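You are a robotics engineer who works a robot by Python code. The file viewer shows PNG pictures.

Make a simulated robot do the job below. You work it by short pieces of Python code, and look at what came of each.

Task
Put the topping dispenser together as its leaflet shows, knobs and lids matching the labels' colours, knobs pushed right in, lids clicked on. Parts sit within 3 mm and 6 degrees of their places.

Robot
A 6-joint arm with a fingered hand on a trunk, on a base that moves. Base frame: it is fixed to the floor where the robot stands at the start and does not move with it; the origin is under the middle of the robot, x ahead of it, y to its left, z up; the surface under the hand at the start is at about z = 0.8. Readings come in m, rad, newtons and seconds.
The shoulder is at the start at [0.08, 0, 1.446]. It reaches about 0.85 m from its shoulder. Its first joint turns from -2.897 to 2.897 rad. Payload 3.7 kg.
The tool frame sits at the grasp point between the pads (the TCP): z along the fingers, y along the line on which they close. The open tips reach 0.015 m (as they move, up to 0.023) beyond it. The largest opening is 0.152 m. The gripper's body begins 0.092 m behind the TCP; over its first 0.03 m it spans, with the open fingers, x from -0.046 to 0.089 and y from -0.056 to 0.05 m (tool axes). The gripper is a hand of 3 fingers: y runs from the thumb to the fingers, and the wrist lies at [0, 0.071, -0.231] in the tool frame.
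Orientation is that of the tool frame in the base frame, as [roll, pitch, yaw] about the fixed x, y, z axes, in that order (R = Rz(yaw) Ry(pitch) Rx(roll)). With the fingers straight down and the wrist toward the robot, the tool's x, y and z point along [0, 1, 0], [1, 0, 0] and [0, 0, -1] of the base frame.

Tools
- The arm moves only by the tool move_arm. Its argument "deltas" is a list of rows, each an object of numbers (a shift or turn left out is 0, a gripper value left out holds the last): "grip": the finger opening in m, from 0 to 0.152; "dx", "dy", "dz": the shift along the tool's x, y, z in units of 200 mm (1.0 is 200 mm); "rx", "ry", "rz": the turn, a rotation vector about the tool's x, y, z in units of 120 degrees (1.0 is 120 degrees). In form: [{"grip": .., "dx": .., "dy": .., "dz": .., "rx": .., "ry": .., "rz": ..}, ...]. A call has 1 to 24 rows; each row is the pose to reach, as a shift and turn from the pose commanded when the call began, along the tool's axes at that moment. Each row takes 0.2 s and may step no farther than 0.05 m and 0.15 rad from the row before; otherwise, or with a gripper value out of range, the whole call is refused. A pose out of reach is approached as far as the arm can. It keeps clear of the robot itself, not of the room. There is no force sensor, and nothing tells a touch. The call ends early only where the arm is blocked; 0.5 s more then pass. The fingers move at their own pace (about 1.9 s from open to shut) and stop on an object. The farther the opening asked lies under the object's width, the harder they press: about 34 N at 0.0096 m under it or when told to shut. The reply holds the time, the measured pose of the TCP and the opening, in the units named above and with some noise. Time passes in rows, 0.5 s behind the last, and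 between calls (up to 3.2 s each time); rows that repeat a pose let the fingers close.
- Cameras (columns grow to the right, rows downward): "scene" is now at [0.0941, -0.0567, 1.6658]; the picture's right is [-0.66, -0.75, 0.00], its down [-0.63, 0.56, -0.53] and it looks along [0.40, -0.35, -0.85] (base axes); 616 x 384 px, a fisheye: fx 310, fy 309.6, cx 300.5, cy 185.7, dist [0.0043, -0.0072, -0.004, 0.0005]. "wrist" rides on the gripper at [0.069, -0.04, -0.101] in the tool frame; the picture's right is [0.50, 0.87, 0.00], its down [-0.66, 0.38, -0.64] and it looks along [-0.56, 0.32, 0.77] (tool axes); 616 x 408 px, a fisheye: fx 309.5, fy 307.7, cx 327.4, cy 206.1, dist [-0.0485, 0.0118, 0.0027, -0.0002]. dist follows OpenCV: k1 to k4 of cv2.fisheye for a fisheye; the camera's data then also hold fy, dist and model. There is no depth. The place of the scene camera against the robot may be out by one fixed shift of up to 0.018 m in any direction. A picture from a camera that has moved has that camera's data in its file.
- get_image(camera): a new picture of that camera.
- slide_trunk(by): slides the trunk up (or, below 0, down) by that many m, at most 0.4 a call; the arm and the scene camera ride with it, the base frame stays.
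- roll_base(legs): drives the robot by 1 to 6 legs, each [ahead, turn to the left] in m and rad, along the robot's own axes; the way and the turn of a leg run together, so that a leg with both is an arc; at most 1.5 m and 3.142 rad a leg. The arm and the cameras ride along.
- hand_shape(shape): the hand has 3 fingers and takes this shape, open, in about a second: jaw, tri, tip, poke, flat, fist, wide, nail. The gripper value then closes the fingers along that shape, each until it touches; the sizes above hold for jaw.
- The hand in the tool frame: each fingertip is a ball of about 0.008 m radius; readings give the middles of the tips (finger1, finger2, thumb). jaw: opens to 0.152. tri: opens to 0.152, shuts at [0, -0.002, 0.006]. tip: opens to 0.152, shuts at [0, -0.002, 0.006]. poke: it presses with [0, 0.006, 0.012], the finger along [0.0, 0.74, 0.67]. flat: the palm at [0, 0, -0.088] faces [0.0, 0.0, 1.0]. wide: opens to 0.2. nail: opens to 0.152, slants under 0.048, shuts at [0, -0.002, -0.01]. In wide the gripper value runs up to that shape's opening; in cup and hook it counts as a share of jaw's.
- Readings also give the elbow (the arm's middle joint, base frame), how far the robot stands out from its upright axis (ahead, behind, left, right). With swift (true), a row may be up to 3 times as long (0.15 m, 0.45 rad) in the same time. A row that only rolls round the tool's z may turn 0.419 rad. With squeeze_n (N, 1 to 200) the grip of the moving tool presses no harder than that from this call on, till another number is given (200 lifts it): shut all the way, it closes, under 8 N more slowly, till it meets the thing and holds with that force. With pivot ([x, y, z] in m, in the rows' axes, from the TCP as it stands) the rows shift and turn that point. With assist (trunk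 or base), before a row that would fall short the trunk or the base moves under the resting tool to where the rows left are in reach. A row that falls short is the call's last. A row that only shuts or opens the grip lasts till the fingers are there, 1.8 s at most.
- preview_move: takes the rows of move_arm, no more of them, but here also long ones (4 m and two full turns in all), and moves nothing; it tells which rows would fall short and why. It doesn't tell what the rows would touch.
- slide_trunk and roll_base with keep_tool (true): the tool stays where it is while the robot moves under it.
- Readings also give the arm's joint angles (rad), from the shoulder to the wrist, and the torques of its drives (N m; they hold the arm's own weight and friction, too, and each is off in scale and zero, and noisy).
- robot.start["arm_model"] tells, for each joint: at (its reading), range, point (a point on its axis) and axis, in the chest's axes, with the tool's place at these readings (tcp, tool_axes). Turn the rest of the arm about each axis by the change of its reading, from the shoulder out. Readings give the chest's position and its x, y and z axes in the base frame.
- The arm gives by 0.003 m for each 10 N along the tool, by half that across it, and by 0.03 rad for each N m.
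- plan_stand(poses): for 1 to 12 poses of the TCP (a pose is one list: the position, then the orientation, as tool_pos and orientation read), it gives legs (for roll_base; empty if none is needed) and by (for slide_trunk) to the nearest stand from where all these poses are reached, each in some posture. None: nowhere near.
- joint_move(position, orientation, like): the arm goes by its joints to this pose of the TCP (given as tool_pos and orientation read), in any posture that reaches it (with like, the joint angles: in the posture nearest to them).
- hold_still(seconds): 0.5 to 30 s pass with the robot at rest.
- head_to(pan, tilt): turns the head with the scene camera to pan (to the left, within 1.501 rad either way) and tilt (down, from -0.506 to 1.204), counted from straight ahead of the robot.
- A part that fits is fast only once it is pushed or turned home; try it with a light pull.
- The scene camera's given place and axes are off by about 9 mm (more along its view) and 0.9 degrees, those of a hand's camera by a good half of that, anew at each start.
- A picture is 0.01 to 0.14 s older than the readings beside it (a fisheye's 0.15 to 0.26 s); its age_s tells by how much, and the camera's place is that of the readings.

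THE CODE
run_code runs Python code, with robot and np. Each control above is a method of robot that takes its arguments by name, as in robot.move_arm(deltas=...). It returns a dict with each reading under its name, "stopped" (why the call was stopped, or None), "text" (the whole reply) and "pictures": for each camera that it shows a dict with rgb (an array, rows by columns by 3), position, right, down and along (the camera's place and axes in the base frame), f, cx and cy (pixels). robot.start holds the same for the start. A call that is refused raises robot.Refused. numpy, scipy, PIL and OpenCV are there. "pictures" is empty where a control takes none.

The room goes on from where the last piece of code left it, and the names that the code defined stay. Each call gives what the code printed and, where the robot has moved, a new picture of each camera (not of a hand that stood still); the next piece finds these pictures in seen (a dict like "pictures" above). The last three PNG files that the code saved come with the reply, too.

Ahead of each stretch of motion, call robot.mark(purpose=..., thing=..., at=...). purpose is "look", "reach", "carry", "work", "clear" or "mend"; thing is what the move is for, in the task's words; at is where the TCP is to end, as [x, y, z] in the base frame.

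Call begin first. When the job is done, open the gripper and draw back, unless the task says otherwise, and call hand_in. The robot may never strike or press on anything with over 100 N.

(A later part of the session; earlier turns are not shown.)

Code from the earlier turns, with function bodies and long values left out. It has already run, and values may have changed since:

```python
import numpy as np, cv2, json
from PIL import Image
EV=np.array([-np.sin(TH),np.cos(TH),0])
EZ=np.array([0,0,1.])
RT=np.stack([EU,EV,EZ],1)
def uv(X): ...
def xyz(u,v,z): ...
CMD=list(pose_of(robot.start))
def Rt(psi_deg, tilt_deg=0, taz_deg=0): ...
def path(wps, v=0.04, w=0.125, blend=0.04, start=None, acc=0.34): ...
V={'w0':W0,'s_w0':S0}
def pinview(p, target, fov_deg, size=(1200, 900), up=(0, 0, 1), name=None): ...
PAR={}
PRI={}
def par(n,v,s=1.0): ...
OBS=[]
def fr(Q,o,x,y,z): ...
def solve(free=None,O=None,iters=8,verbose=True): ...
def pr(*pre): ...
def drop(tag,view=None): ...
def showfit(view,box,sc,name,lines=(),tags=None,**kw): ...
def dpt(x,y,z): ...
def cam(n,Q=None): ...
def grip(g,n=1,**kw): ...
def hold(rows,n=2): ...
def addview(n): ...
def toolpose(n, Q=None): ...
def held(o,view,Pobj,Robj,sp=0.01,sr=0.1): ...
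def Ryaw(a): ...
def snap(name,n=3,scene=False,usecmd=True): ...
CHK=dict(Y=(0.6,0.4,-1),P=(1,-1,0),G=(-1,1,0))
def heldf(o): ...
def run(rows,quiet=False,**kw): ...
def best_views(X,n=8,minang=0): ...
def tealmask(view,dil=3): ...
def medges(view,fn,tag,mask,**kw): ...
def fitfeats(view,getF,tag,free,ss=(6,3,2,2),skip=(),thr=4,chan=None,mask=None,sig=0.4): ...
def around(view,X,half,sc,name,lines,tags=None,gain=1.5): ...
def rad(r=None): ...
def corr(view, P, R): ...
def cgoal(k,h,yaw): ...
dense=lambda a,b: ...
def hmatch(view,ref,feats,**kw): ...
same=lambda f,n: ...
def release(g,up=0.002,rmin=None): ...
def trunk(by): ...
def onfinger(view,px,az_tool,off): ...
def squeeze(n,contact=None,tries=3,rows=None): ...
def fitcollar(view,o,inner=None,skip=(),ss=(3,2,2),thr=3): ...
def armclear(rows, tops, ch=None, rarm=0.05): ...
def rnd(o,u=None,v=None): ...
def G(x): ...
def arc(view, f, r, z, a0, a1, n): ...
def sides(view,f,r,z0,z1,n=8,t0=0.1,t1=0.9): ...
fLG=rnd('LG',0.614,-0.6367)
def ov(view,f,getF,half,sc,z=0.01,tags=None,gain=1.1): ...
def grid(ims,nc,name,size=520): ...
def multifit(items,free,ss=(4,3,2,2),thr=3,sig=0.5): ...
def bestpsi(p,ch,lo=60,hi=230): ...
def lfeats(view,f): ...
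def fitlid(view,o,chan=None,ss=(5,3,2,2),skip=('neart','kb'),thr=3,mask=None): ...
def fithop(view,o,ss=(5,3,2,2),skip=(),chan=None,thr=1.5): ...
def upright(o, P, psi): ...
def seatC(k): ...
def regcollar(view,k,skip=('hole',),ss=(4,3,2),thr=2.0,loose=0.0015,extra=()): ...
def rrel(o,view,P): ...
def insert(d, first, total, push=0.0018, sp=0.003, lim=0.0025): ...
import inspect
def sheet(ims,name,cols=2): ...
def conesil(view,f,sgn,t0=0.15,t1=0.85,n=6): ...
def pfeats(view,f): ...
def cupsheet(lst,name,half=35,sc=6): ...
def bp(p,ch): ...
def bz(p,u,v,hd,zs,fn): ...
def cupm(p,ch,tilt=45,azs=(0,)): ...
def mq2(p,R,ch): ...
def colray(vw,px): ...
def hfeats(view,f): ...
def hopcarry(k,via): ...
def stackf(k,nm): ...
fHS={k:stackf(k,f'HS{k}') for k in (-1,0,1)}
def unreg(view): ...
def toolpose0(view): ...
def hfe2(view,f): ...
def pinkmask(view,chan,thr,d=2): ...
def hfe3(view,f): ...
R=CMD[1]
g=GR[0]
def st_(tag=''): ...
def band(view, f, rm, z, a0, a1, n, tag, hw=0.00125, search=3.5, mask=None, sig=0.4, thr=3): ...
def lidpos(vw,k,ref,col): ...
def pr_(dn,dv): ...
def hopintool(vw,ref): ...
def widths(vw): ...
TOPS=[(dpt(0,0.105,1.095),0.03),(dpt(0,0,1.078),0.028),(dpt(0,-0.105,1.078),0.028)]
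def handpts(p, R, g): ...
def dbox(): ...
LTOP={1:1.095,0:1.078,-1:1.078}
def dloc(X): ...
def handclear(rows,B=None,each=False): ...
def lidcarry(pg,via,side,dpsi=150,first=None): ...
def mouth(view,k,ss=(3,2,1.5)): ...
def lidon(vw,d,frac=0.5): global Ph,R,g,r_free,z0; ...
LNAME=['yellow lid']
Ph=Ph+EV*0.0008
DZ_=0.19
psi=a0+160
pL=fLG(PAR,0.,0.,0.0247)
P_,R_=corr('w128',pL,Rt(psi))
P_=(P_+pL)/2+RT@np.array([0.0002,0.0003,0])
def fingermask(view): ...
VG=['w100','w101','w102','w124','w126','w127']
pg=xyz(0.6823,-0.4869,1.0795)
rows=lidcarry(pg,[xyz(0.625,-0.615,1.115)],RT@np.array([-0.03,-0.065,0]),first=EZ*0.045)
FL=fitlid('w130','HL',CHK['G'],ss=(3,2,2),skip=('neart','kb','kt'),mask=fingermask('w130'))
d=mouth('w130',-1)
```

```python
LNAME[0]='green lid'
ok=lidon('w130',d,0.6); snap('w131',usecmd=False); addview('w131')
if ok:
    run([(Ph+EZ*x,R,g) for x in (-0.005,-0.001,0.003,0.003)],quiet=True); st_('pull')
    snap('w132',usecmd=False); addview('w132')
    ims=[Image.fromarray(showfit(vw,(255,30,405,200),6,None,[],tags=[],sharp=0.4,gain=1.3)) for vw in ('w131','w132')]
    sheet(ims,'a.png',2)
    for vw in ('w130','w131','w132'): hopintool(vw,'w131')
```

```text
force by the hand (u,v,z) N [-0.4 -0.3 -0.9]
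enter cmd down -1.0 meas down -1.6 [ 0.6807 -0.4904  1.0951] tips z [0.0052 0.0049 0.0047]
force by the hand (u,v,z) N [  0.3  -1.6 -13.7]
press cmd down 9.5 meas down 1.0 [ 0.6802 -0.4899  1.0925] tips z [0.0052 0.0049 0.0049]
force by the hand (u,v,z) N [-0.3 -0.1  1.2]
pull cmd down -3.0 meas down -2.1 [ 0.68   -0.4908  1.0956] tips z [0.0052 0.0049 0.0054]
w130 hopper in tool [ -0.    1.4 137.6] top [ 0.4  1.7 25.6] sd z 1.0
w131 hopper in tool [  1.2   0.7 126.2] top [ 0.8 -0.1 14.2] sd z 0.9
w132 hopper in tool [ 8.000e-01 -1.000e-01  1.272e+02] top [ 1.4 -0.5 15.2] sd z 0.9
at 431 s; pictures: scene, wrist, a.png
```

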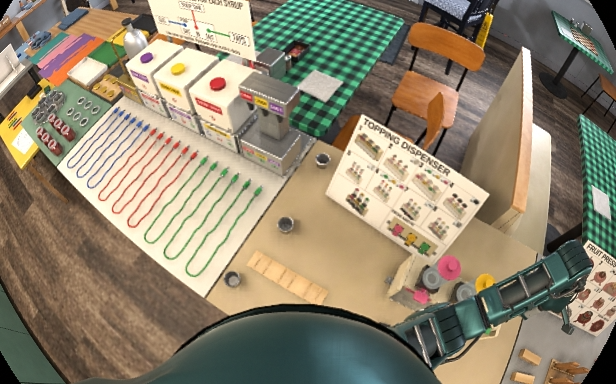

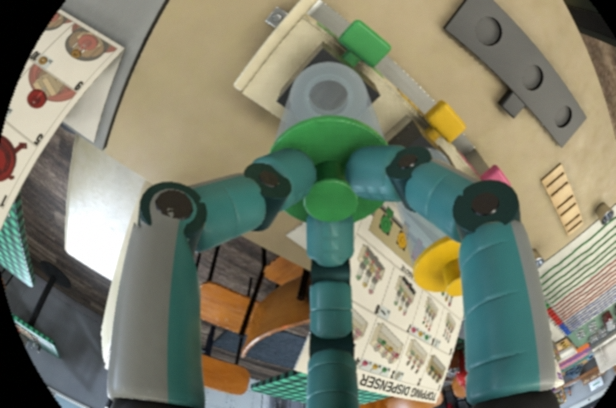

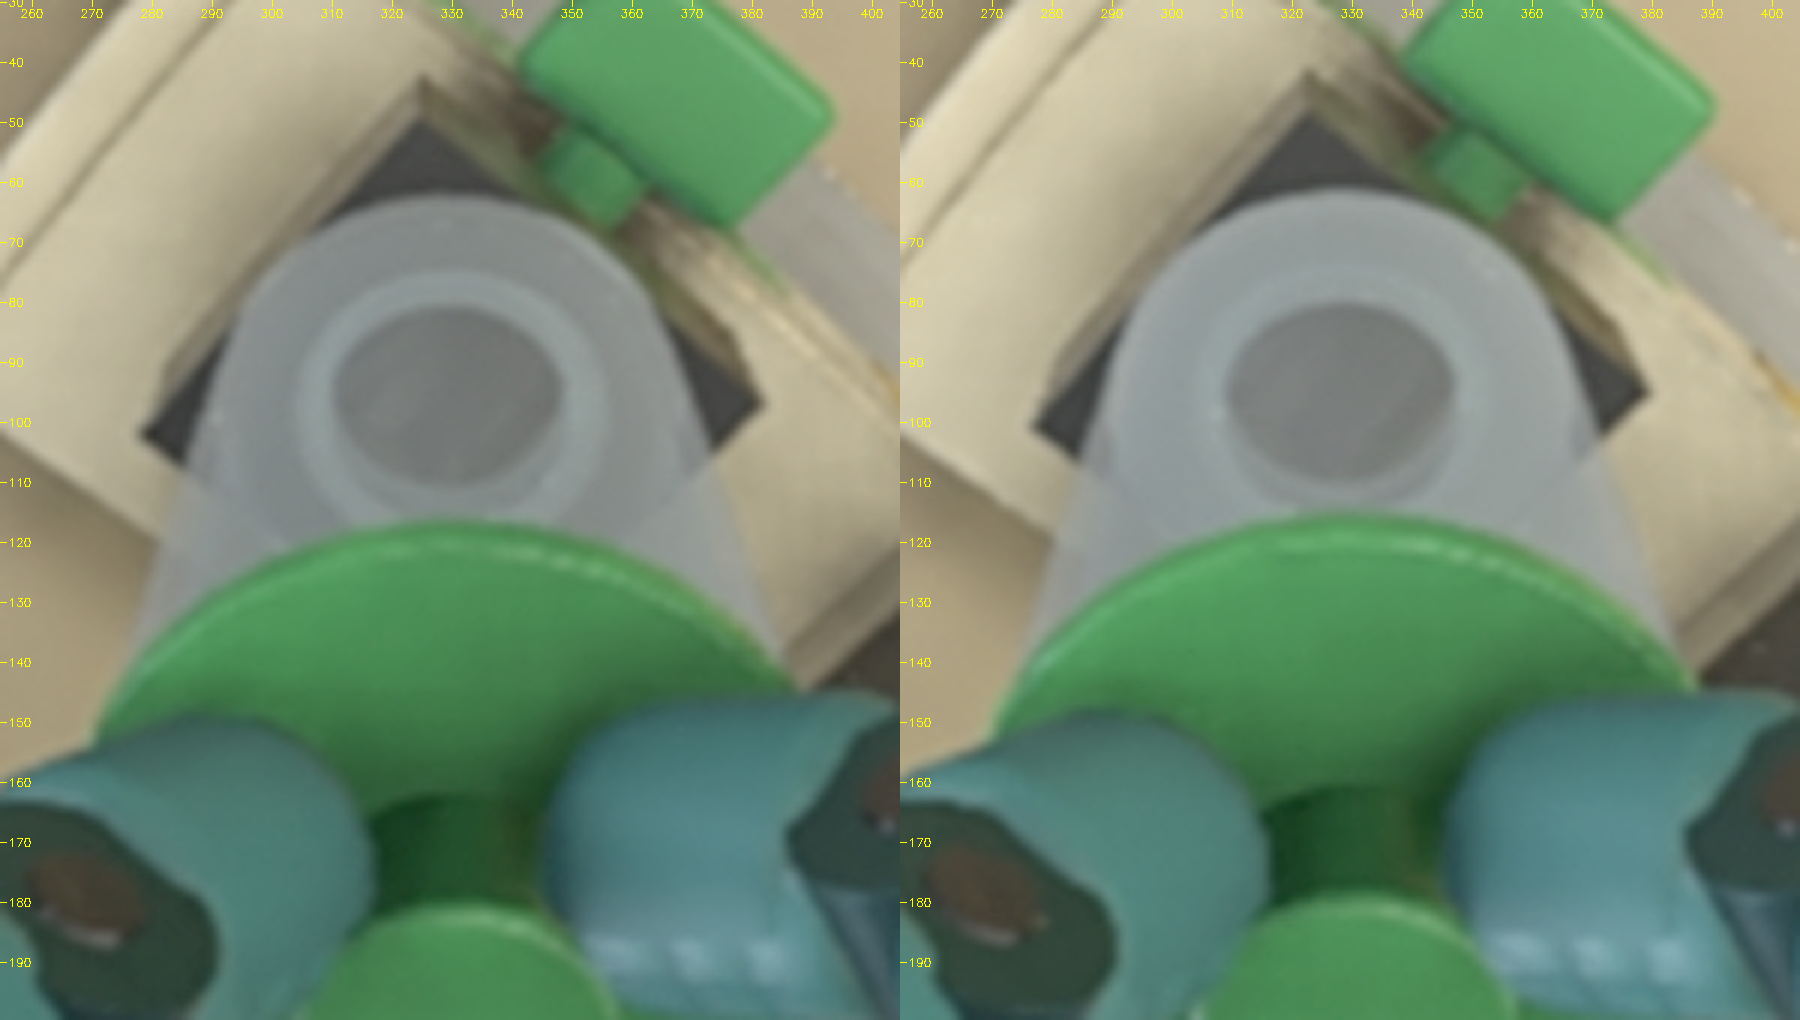

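```python
run([(Ph+EZ*x+EV*0.0004,R,g) for x in (0.0,-0.003,-0.0035)],quiet=True); st_('reseat')
robot.mark(purpose='clear',thing='green lid',at=[float(x) for x in CMD[0]+EZ*0.034])
release(0.031,up=0.003); run(hold(path([(CMD[0]+EZ*0.031,None,None,0.015)]),1)); snap('w133',usecmd=False); addview('w133')
LTOP[-1]=1.095; TOPS[2]=(dpt(0,-0.105,1.095),0.03)
showfit('w133',(235,20,425,220),5,'a.png',[],tags=[],sharp=0.4,gain=1.3)
Th=xyz(0.54,-0.25,0.815); print(best_views(Th,25))
```

```text
force by the hand (u,v,z) N [-0.1 -1.3 -6.6]
reseat cmd down 3.5 meas down 0.6 [ 0.6807 -0.4899  1.0929] tips z [0.0052 0.0049 0.0054]
released [0.02094588 0.02110782 0.02150023]
t 434.6 uvz [ 0.6815 -0.4894  1.1237] psi 100.4 zdir [-0.006  0.    -1.   ] w 0.0312 stopped None
   meas-cmd mm [ 0.7 -2.  -0.3] deg [ 0.03  0.35 -0.01] q [1.222, 0.639, 0.0, 1.59, -0.37, -1.618, -2.684] tq [0.32, 15.04, -0.24, 4.21, -0.23, 0.45, -0.15] chest z 1.4747
   tips [[0.0214, 0.012, 0.0054], [-0.0198, 0.0114, 0.0058], [0.0005, -0.0233, 0.0058]]
[(0.242, 'w61', [377.0, 98.0], -106, 65), (0.244, 'w62', [398.0, 92.0], -96, 66), (0.247, 'w63', [447.0, 73.0], -71, 65), (0.279, 'w64', [435.0, 60.0], -72, 68), (0.304, 'w31', [428.0, 193.0], -97, 48), (0.304, 'w32', [449.0, 181.0], -91, 48), (0.305, 'w36', [481.0, 169.0], -81, 48), (0.306, 'w33', [480.0, 168.0], -81, 48), (0.306, 'w34', [483.0, 168.0], -80, 48), (0.306, 'w35', [483.0, 168.0], -80, 48), (0.306, 'w37', [482.0, 167.0], -80, 48), (0.306, 'w38', [484.0, 168.0], -80, 48), (0.306, 'w39', [481.0, 168.0], -81, 48), (0.315, 'w66', [482.0, 159.0], -78, 50), (0.323, 'w65', [478.0, 155.0], -78, 51), (0.328, 'w85', [437.0, 175.0], -27, 50), (0.331, 'w79', [489.0, 148.0], -71, 49), (0.334, 'w84', [433.0, 170.0], -28, 51), (0.337, 'w78', [487.0, 145.0], -71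, 50), (0.339, 'w83', [429.0, 167.0], -27, 51), (0.34, 'w41', [463.0, 138.0], -80, 54), (0.341, 'w77', [488.0, 139.0], -70, 51), (0.342, 'w67', [469.0, 137.0], -78, 54), (0.344, 'w40', [468.0, 141.0], -81, 54), (0.348, 'w123', [572.0, 295.0], -100, 18)]
at 435 s; pictures: scene, wrist, a.png
```

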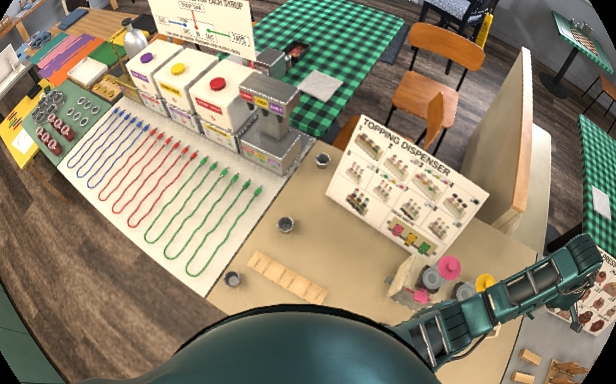

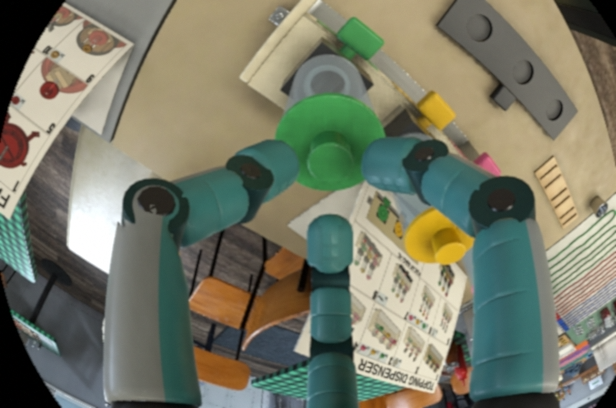

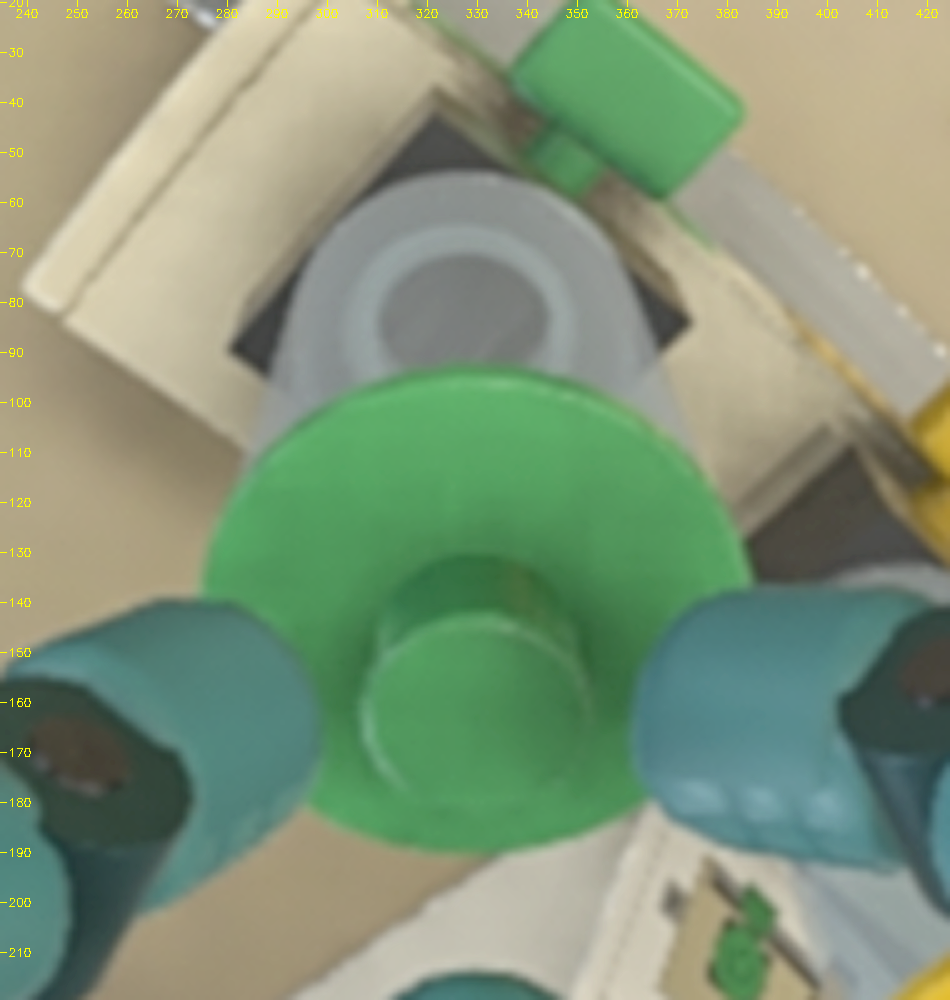

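```python
ims=[]
for vw in ('w61','w123','w57','w96','w105','w9'):
    addview(vw); im,m=pinview(cam(vw),xyz(0.525,-0.252,0.81),np.degrees(2*np.arctan(0.075/np.linalg.norm(cam(vw)['position']-Th))),size=(600,450)); ims.append(Image.fromarray((255*(im/255.)**0.7).astype(np.uint8)))
sheet(ims,'a.png',3)
print(sorted(best_views(Th,200),key=lambda x:x[4])[:16])
```

```text
[(0.369, 'w88', [456.0, 359.0], -94, 17), (0.348, 'w123', [572.0, 295.0], -100, 18), (0.493, 'w86', [581.0, 296.0], -39, 18), (0.552, 'w0', [149.0, 316.0], 101, 22), (0.361, 'w122', [561.0, 274.0], -100, 23), (0.406, 'w92', [517.0, 274.0], -40, 27), (0.407, 'w91', [517.0, 272.0], -40, 28), (0.416, 'w89', [437.0, 281.0], -94, 32), (0.422, 'w90', [509.0, 252.0], -40, 32), (0.383, 'w52', [447.0, 246.0], -96, 36), (0.384, 'w53', [446.0, 251.0], -94, 36), (0.384, 'w54', [457.0, 247.0], -91, 36), (0.386, 'w55', [486.0, 236.0], -84, 36), (0.405, 'w24', [532.0, 69.0], -77, 37), (0.409, 'w23', [539.0, 62.0], -78, 38), (0.417, 'w22', [532.0, 62.0], -78, 38)]
at 435 s; pictures: a.png
```

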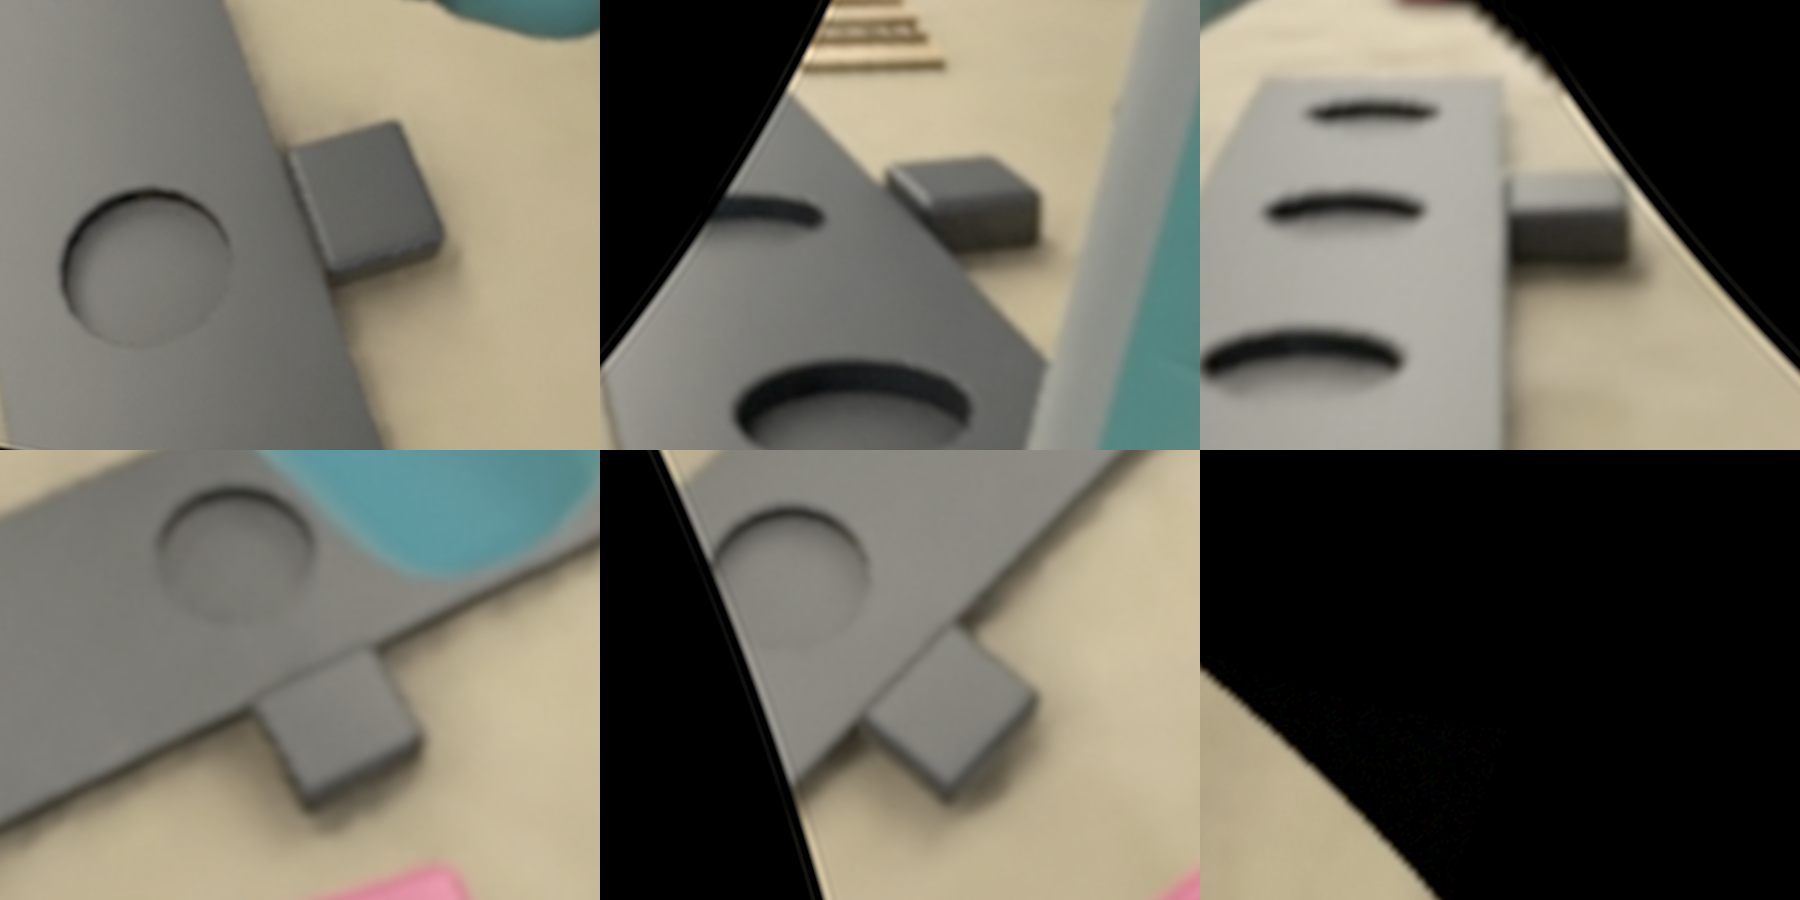

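```python
for n_,v_ in (('Tm.hl',0.029),('Tm.hw',0.016),('Tm.hz',0.018),('Tm.hz0',0.004),('Tm.rr',0.0215),('Tm.rd',0.005),('Tm.rx',0.0),('Tm.t',0.0112),('Tm.ha',0.04),('Tm.hb',0.1565),('Tm.p',0.105)): par(n_,v_,0.004)
def trayf(o):
    return lambda Q,x,y,z: fr(Q,o,x,y,Q['zT']+np.asarray(z,float))
fT=trayf('T')
def tfeats(view,f,long_=(0.04,0.96)):
    O=f(PAR,0.,0.,0.); d=cam(view)['position']-O; c=np.array([d@(f(PAR,*e)-O) for e in np.eye(3)]); F={}
    def ln(a,b,n,t0=0.15,t1=0.85):
        t=np.linspace(t0,t1,n)
        def fn(Q):
            A,B=np.array(a(Q)),np.array(b(Q)); X=A*(1-t[:,None])+B*t[:,None]; return f(Q,X[:,0],X[:,1],X[:,2])
        return fn
    ha,hb,hw,hl=[PAR['Tm.'+k] for k in ('ha','hb','hw','hl')]
    for s in (1,-1):
        z=(lambda Q:0.) if s*c[1]>hb else (lambda Q:Q['Tm.t'])
        F[f'end{s}']=ln(lambda Q,s=s,z=z:(-Q['Tm.ha'],s*Q['Tm.hb'],z(Q)),lambda Q,s=s,z=z:(Q['Tm.ha'],s*Q['Tm.hb'],z(Q)),8)
        if s*c[1]>hb+0.05: F[f'endt{s}']=ln(lambda Q,s=s:(-Q['Tm.ha'],s*Q['Tm.hb'],Q['Tm.t']),lambda Q,s=s:(Q['Tm.ha'],s*Q['Tm.hb'],Q['Tm.t']),8)
        for sx,nm in ((1,'front'),(-1,'back')):
            z=(lambda Q:0.) if sx*c[0]>ha else (lambda Q:Q['Tm.t'])
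            F[f'{nm}{s}']=ln(lambda Q,s=s,sx=sx,z=z:(sx*Q['Tm.ha'],s*(0.03 if sx>0 else 0.0),z(Q)),lambda Q,s=s,sx=sx,z=z:(sx*Q['Tm.ha'],s*Q['Tm.hb'],z(Q)),12,*long_)
            if sx*c[0]>ha+0.05: F[f'{nm}t{s}']=ln(lambda Q,s=s,sx=sx:(sx*Q['Tm.ha'],s*0.03,Q['Tm.t']),lambda Q,s=s,sx=sx:(sx*Q['Tm.ha'],s*Q['Tm.hb'],Q['Tm.t']),12,*long_)
        for zn in (['Tm.hz','Tm.hz0'] if s*c[1]>hw+0.06 else ['Tm.hz0'] if s*c[1]>hw else ['Tm.hz']):
            F[f'hs{s}{zn}']=ln(lambda Q,s=s,zn=zn:(Q['Tm.ha'],s*Q['Tm.hw'],Q[zn]),lambda Q,s=s,zn=zn:(Q['Tm.ha']+Q['Tm.hl'],s*Q['Tm.hw'],Q[zn]),6,0.25,0.85)
    for zn in (['Tm.hz','Tm.hz0'] if c[0]>ha+hl+0.06 else ['Tm.hz0'] if c[0]>ha+hl else ['Tm.hz']):
        F['he'+zn]=ln(lambda Q,zn=zn:(Q['Tm.ha']+Q['Tm.hl'],-Q['Tm.hw'],Q[zn]),lambda Q,zn=zn:(Q['Tm.ha']+Q['Tm.hl'],Q['Tm.hw'],Q[zn]),6)
    for k in (1,0,-1):
        g_=lambda Q,x,y,z,k=k:f(Q,x+Q['Tm.rx'],y+k*Q['Tm.p'],z)
        F[f'rt{k}']=arc(view,g_,'Tm.rr','Tm.t',100,260,12)
        F[f'rb{k}']=arc(view,g_,'Tm.rr',lambda Q:Q['Tm.t']-Q['Tm.rd'],135,225,7)
    return F
def pfit(view,fn,tag,mk,s,pol=0,thr=3):
    return medges(view,fn,tag,mk,search=s,thr=thr,sig=0.4,pol=pol)
TV=['w61','w62','w123','w122','w57','w96','w105','w88','w101','w132','w56']
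def trayfit(views,f,tag,free,ss=(2.5,2,1.5),skip=()):
    for i,s in enumerate(ss):
        for vw in views:
            addview(vw); drop(tag,vw); mk=tealmask(vw,3)
            for n_,fn in tfeats(vw,f).items():
                if any(n_.startswith(x) for x in skip): continue
                if n_[:2]=='rt': pfit(vw,fn,tag,mk,s,pol=RP[0])
                elif n_[:2]=='rb': pfit(vw,fn,tag,mk,s,pol=-RP[0])
                else: pfit(vw,fn,tag,mk,s)
        solve(free,[o for o in OBS if o['tag']==tag and o['view'] in views],verbose=i==len(ss)-1)
RP=[1]
def tsheet(views,f,tag,name,half=70,sc=4,at=(0.03,0,0.01)):
    sheet([Image.fromarray(around(vw,f(PAR,*at),half,sc,None,list(tfeats(vw,f).values()),tags=[tag],gain=1.5)) for vw in views],name,3)
for vw in TV: addview(vw)
tsheet(['w61','w123','w57','w96','w105','w88'],fT,'Tf','a.png')
```

```text
at 435 s; pictures: a.png
```

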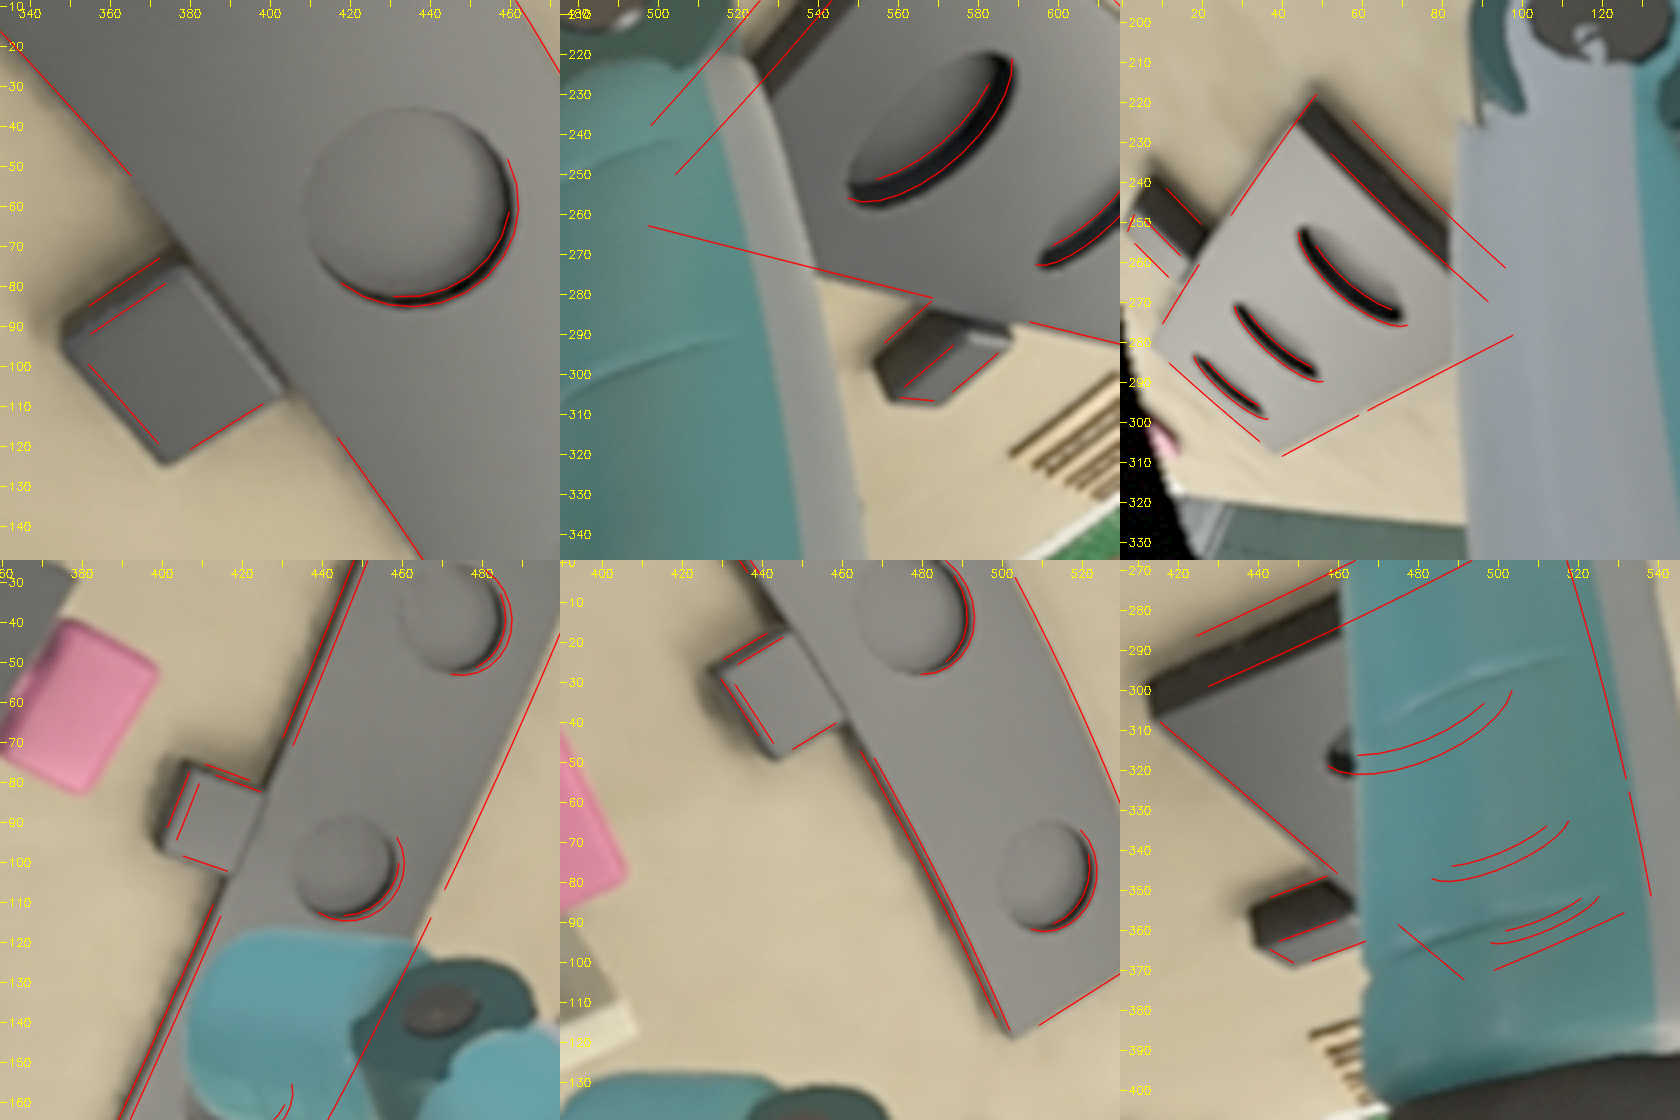

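```python
par('Tm.b',0.0005,0.002)
src=inspect.getsource(tfeats).replace("(lambda Q:0.)","(lambda Q:Q['Tm.b'])"); exec(src)
PAR['Tm.hl']=0.031
def tealmask2(view,d=3):
    a=V[view]['rgb'].astype(float); m=tealmask(view,d); return m
for vw in TV:
    for i in range(3): PRI[f'{vw}.t{i}']=(0,0.0007)
TV=['w61','w62','w123','w122','w96','w105','w88','w101','w132']
for RP[0] in (1,-1):
    sv=dict(PAR); trayfit(TV,fT,'Tf',lambda n:n.split('.')[0] in ['T','Tm']+TV); pr('Tm.'); print(PAR['T.u'],PAR['T.v'],PAR['T.a'])
    tsheet(['w61','w123','w122','w96','w105','w88'],fT,'Tf','a.png' if RP[0]>0 else 'b.png'); RES=globals().setdefault('RES',{}); RES[RP[0]]=dict(PAR); PAR.update(sv)
```

```text
rms 0.84 n 875
  off w105 Tf [1.5 1.5 1.5 1.5 1.5 1.5]
  off w101 Tf [-0.3  1.6  1.5  1.6  1.5  1.6]
Tm.hl=30.6(0.1)  Tm.hw=17.0(0.1)  Tm.hz=19.4(0.4)  Tm.hz0=5.2(0.5)  Tm.rr=20.6(0.1)  Tm.rd=6.8(0.1)  Tm.rx=0.2(0.1)  Tm.t=13.3(0.4)  Tm.ha=39.8(0.1)  Tm.hb=155.6(0.2)  Tm.p=104.7(0.2)  Tm.b=4.5(0.4)
0.4862326440921871 -0.25847739617812654 0.1689558247247353
rms 1.15 n 817
  off w61 Tf [-0.8 -0.5 -1.  -1.1 -1.6]
  off w62 Tf [-0.7 -1. ]
  off w62 Tf [-0.7 -0.7 -0.7 -0.8 -1.2 -1.3]
  off w123 Tf [-0.1 -1.5 -0.8 -1.   0.8]
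  off w123 Tf [1.7 1.5 1.5 1.5 1.6]
  off w122 Tf [0.9 1. ]
  off w122 Tf [1.1 1.2 1.2 0.6]
  off w122 Tf [ 1.   0.8  0.2 -0.4 -1.5]
  off w96 Tf [-1.4 -1.4 -1.4 -1.4]
  off w101 Tf [-0.8  1.1  1.   1.1  1.1  1.1]
  off w132 Tf [1.5 1.5 1.5]
  off w132 Tf [-0.9 -1.   0.7  0.6  0.8 -1.3]
Tm.hl=30.3(0.1)  Tm.hw=17.0(0.1)  Tm.hz=19.2(0.4)  Tm.hz0=5.3(0.5)  Tm.rr=18.7(0.1)  Tm.rd=-5.2(0.1)  Tm.rx=1.0(0.1)  Tm.t=10.3(0.4)  Tm.ha=40.3(0.1)  Tm.hb=158.0(0.3)  Tm.p=104.0(0.2)  Tm.b=5.5(0.5)
0.4861426215897248 -0.2593827057078014 0.16836367040070155
at 435 s; pictures: a.png, b.png
```

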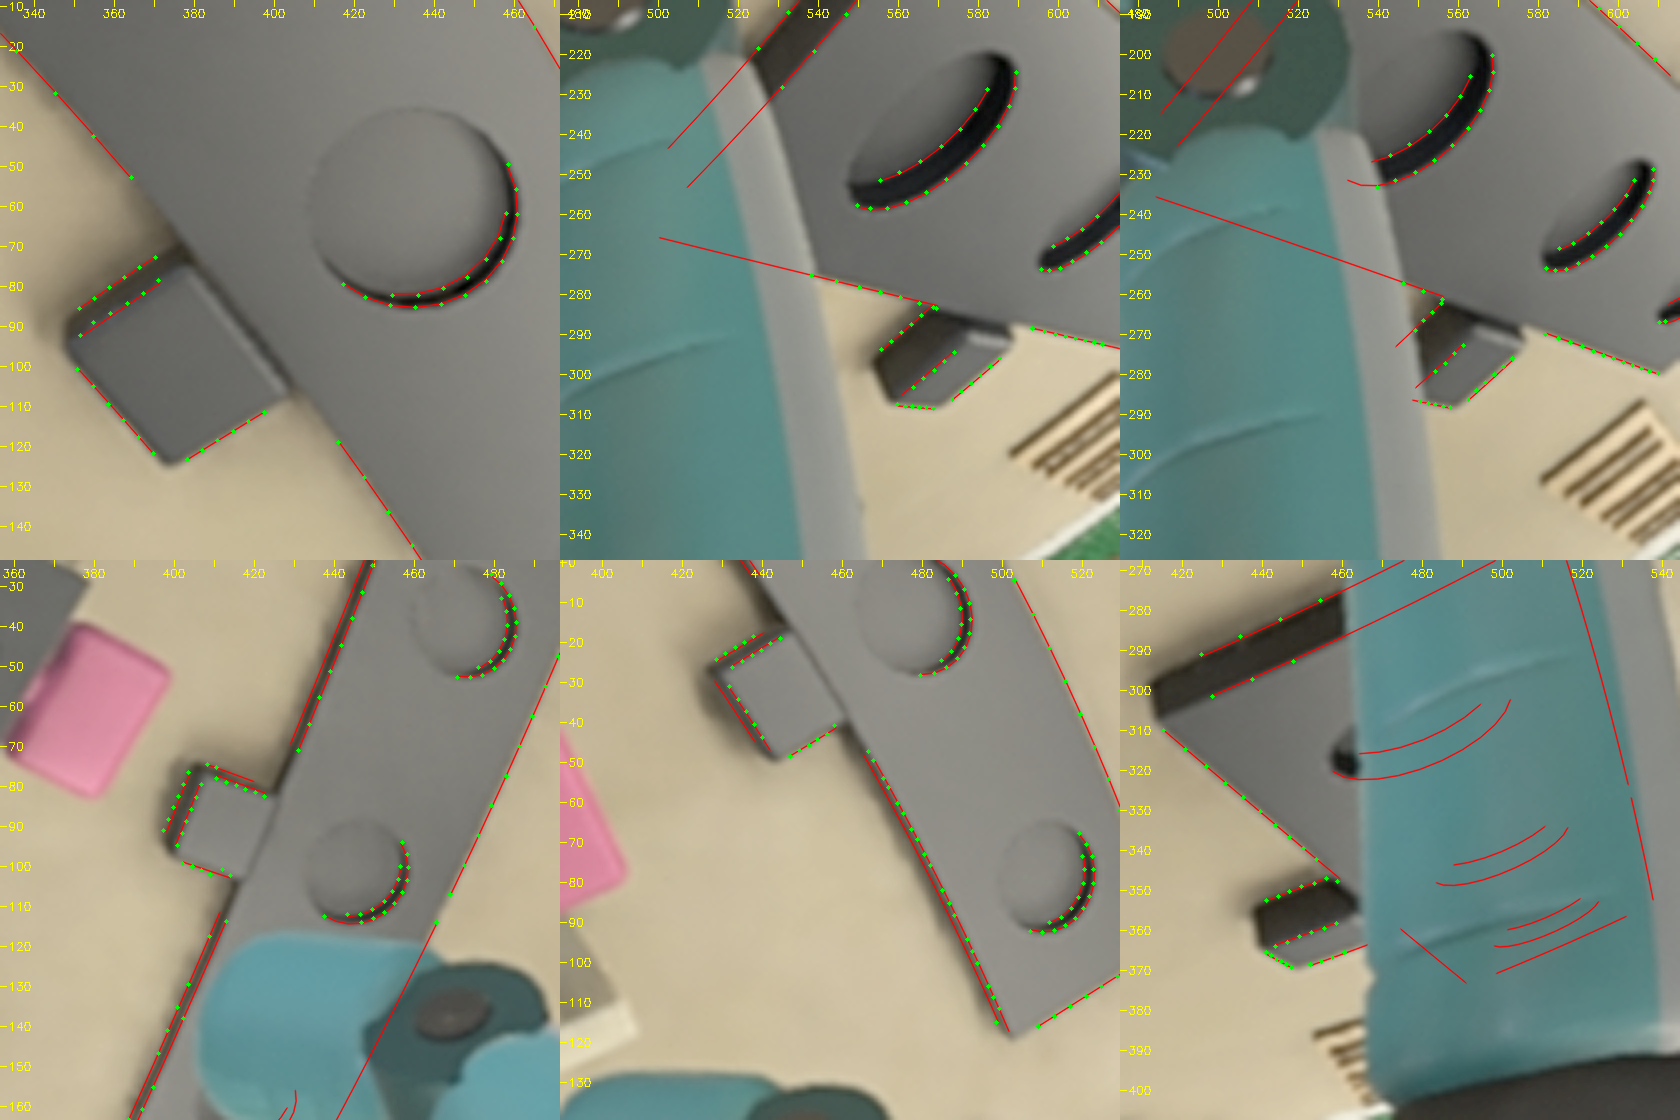

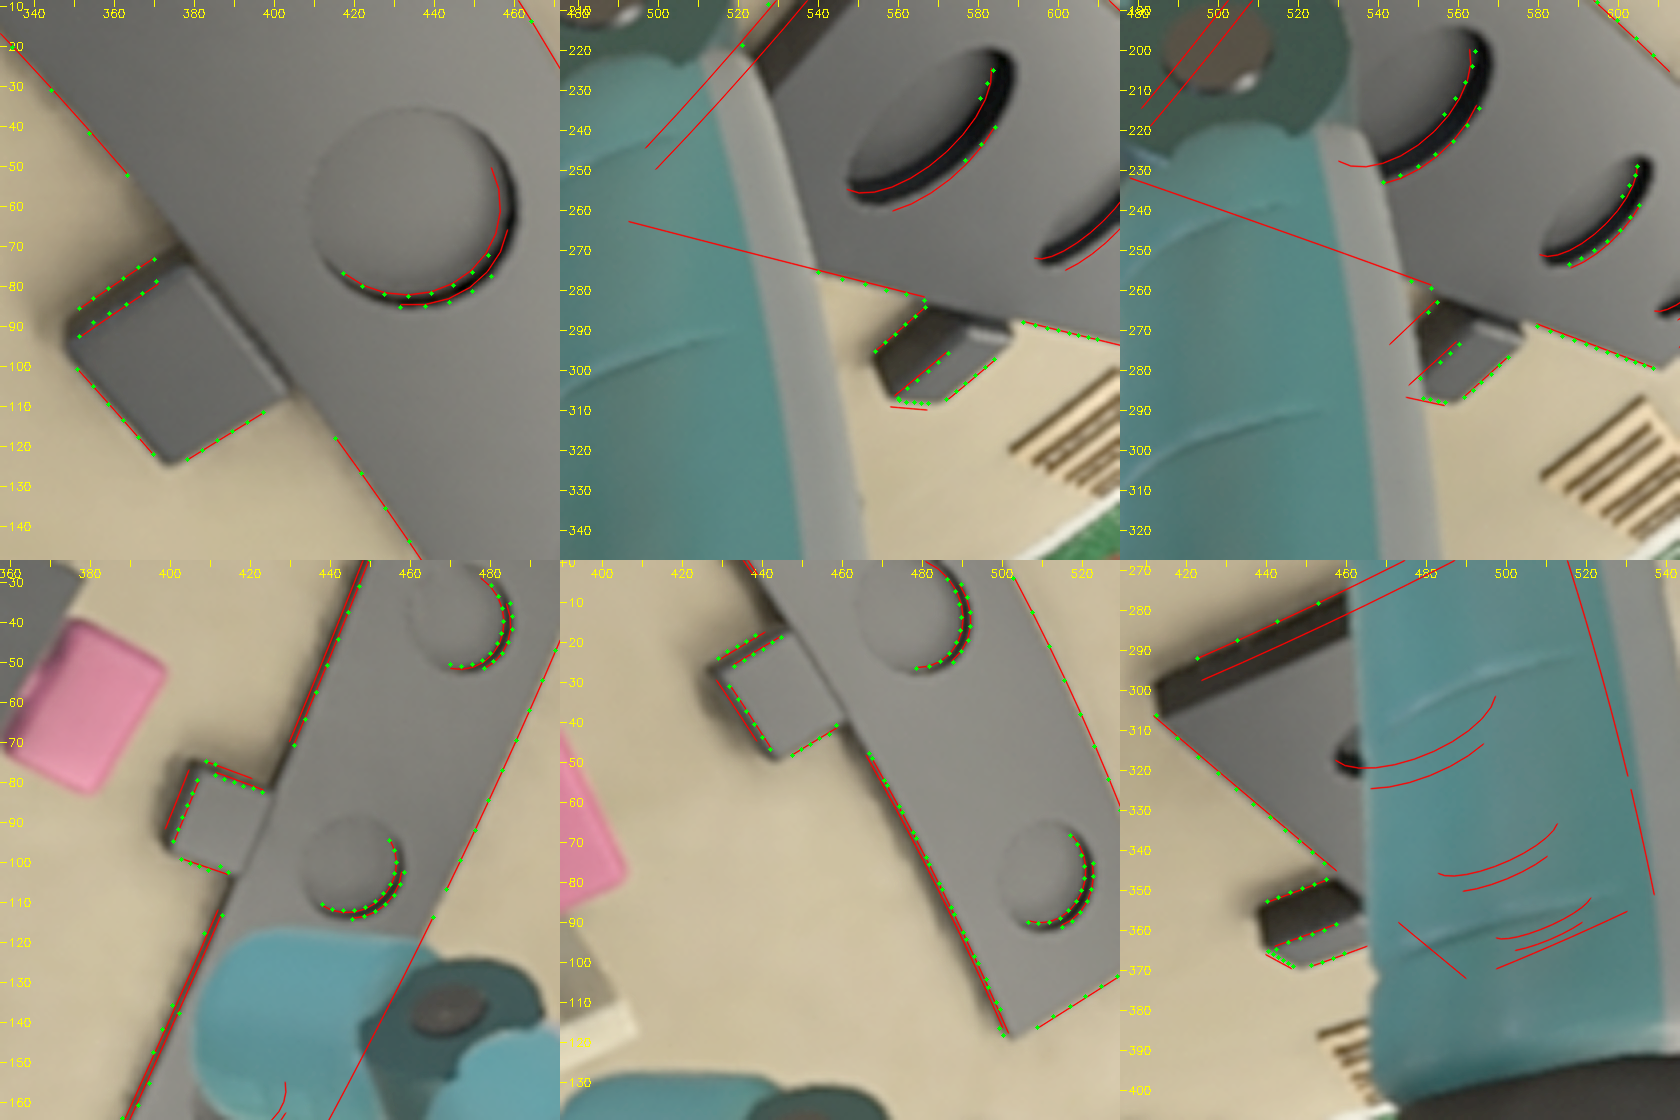

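```python
PAR.update(RES[1]); RP[0]=1
ims=[]
for vw,X in (('w57',fT(PAR,0.02,-0.156,0.005)),('w88',fT(PAR,0.02,-0.156,0.005)),('w123',fT(PAR,-0.02,-0.156,0.005)),('w56',fT(PAR,0.0,-0.156,0.005)),('w58',fT(PAR,0.0,-0.156,0.005)),('w86',fT(PAR,0.04,-0.13,0.005))):
    im,m=pinview(cam(vw),X,np.degrees(2*np.arctan(0.05/np.linalg.norm(cam(vw)['position']-X))),size=(600,400)); ims.append(Image.fromarray((255*(im/255.)**0.6).astype(np.uint8)))
sheet(ims,'a.png',3)
ims=[]
for vw,X in (('w123',dpt(-0.05,-0.15,0.803)),('w122',dpt(-0.05,-0.15,0.803)),('w129',dpt(-0.05,-0.15,0.803)),('w88',dpt(-0.05,-0.15,0.803)),('w122',dpt(0.0,0.13,0.803)),('w122',dpt(-0.03,-0.1,0.9))):
    im,m=pinview(cam(vw),X,np.degrees(2*np.arctan(0.05/np.linalg.norm(cam(vw)['position']-X))),size=(600,400)); ims.append(Image.fromarray((255*(im/255.)**0.7).astype(np.uint8)))
sheet(ims,'b.png',3)
```

```text
at 435 s; pictures: a.png, b.png
```

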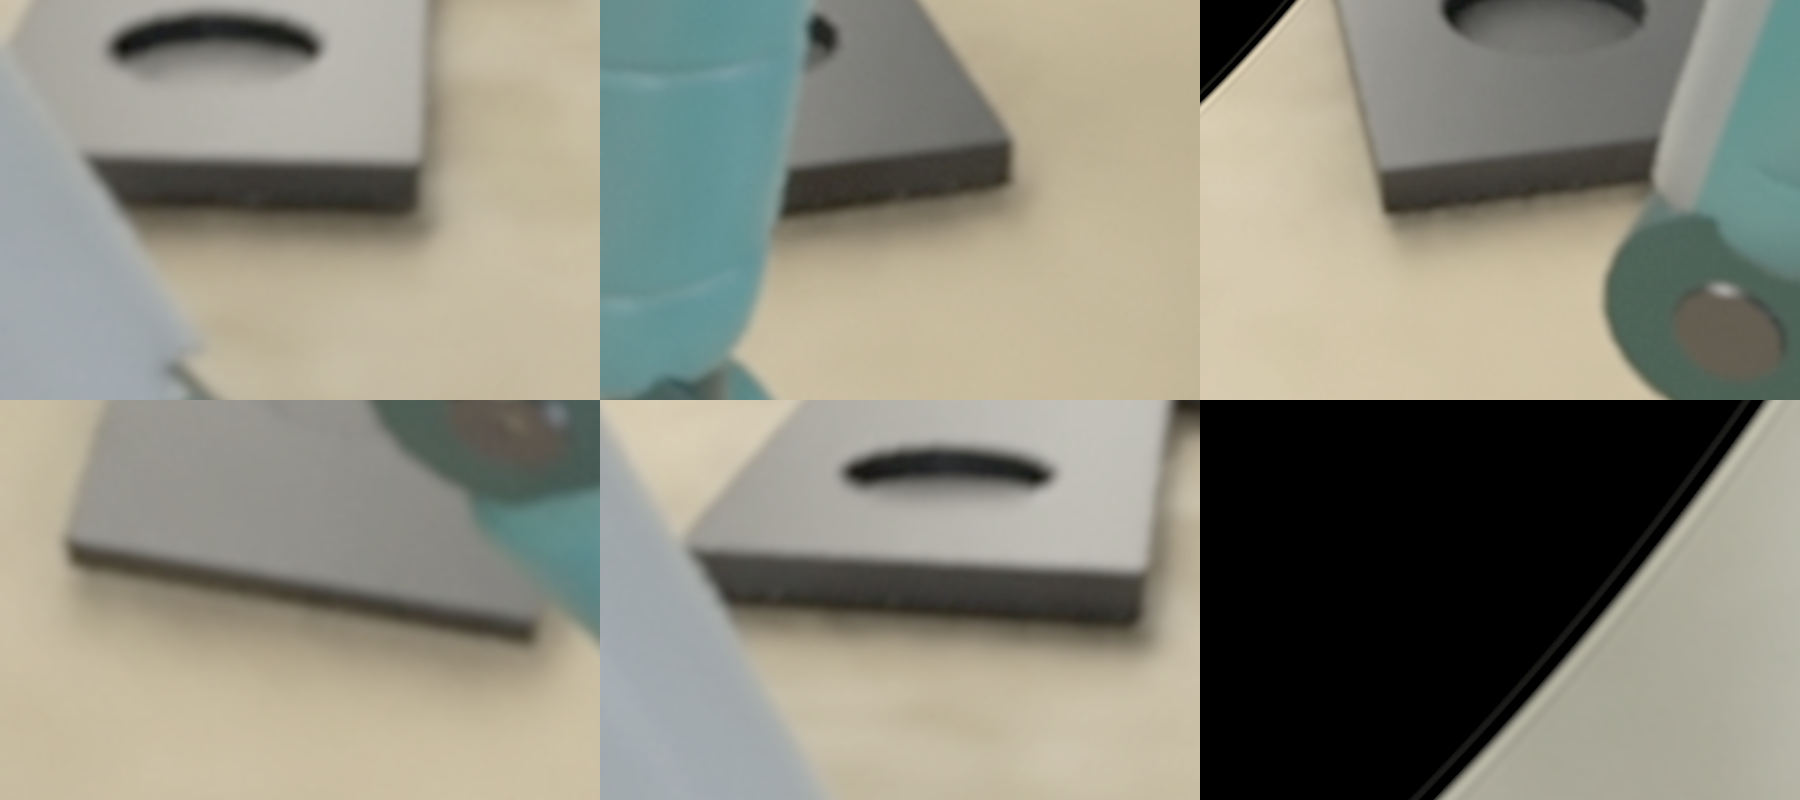

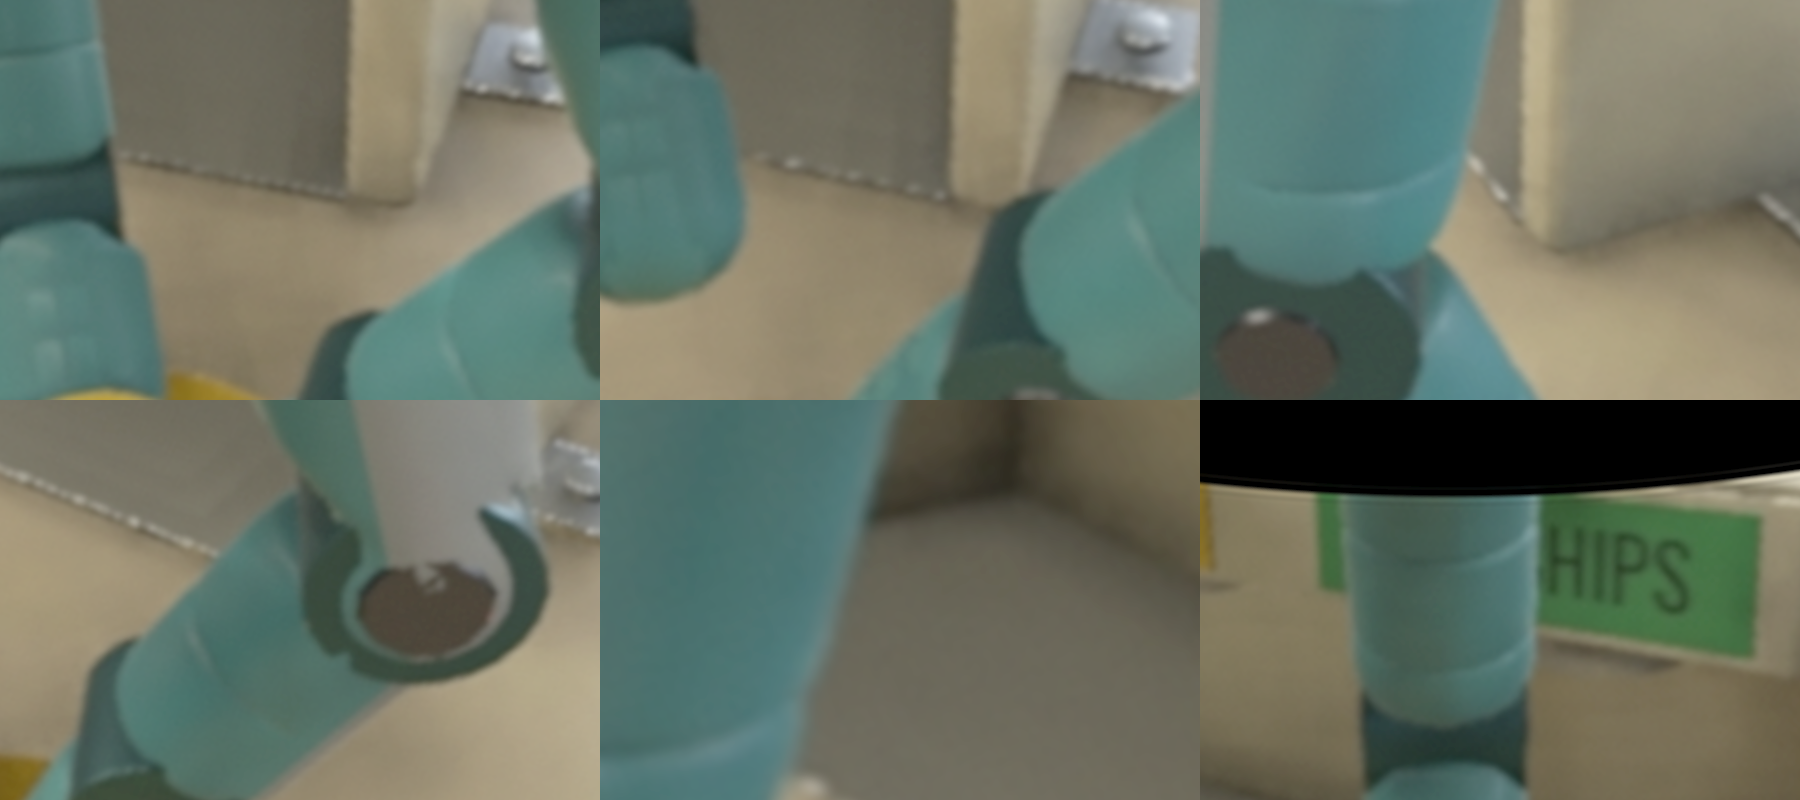

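```python
par('Dc.bx',0.045,0.01); par('Dc.fz',0.002,0.001); par('Dc.fx',-0.05,0.002); par('Dc.az',0.895,0.003)
fD=lambda Q,x,y,z:fr(Q,'D',x,y,z)
def dl(a,b,n=12):
    t=np.linspace(0,1,n)
    def fn(Q):
        A,B=np.array(a(Q)),np.array(b(Q)); X=A*(1-t[:,None])+B*t[:,None]; return fD(Q,X[:,0],X[:,1],X[:,2])
    return fn
CF=dict(back=dl(lambda Q:(Q['Dc.bx'],-0.14,Q['zT']+Q['Dc.fz']),lambda Q:(Q['Dc.bx'],0.15,Q['zT']+Q['Dc.fz']),30),
 edge=dl(lambda Q:(Q['Dc.fx'],-0.155,Q['zT']+Q['Dc.fz']),lambda Q:(Q['Dc.fx'],0.15,Q['zT']+Q['Dc.fz']),30),
 lwall=dl(lambda Q:(-0.045,Q['D.si'],Q['zT']+Q['Dc.fz']),lambda Q:(Q['Dc.bx'],Q['D.si'],Q['zT']+Q['Dc.fz'])),
 rin=dl(lambda Q:(Q['D.sf'],-Q['D.si'],0.805),lambda Q:(Q['D.sf'],-Q['D.si'],0.90)),rout=dl(lambda Q:(Q['D.sf'],-Q['D.so'],0.805),lambda Q:(Q['D.sf'],-Q['D.so'],0.90)),
 corner=dl(lambda Q:(Q['Dc.bx'],Q['D.si'],0.805),lambda Q:(Q['Dc.bx'],Q['D.si'],0.86)),
 fas=dl(lambda Q:(Q['D.lf'],-0.15,Q['Dc.az']),lambda Q:(Q['D.lf'],0.15,Q['Dc.az']),30))
for vw,n_ in (('w122','a'),('w123','b')): showfit(vw,(190,210,500,408),5,n_+'.png',list(CF.values()),tags=[],sharp=0.4,gain=1.5)
```

```text
at 435 s; pictures: a.png, b.png
```

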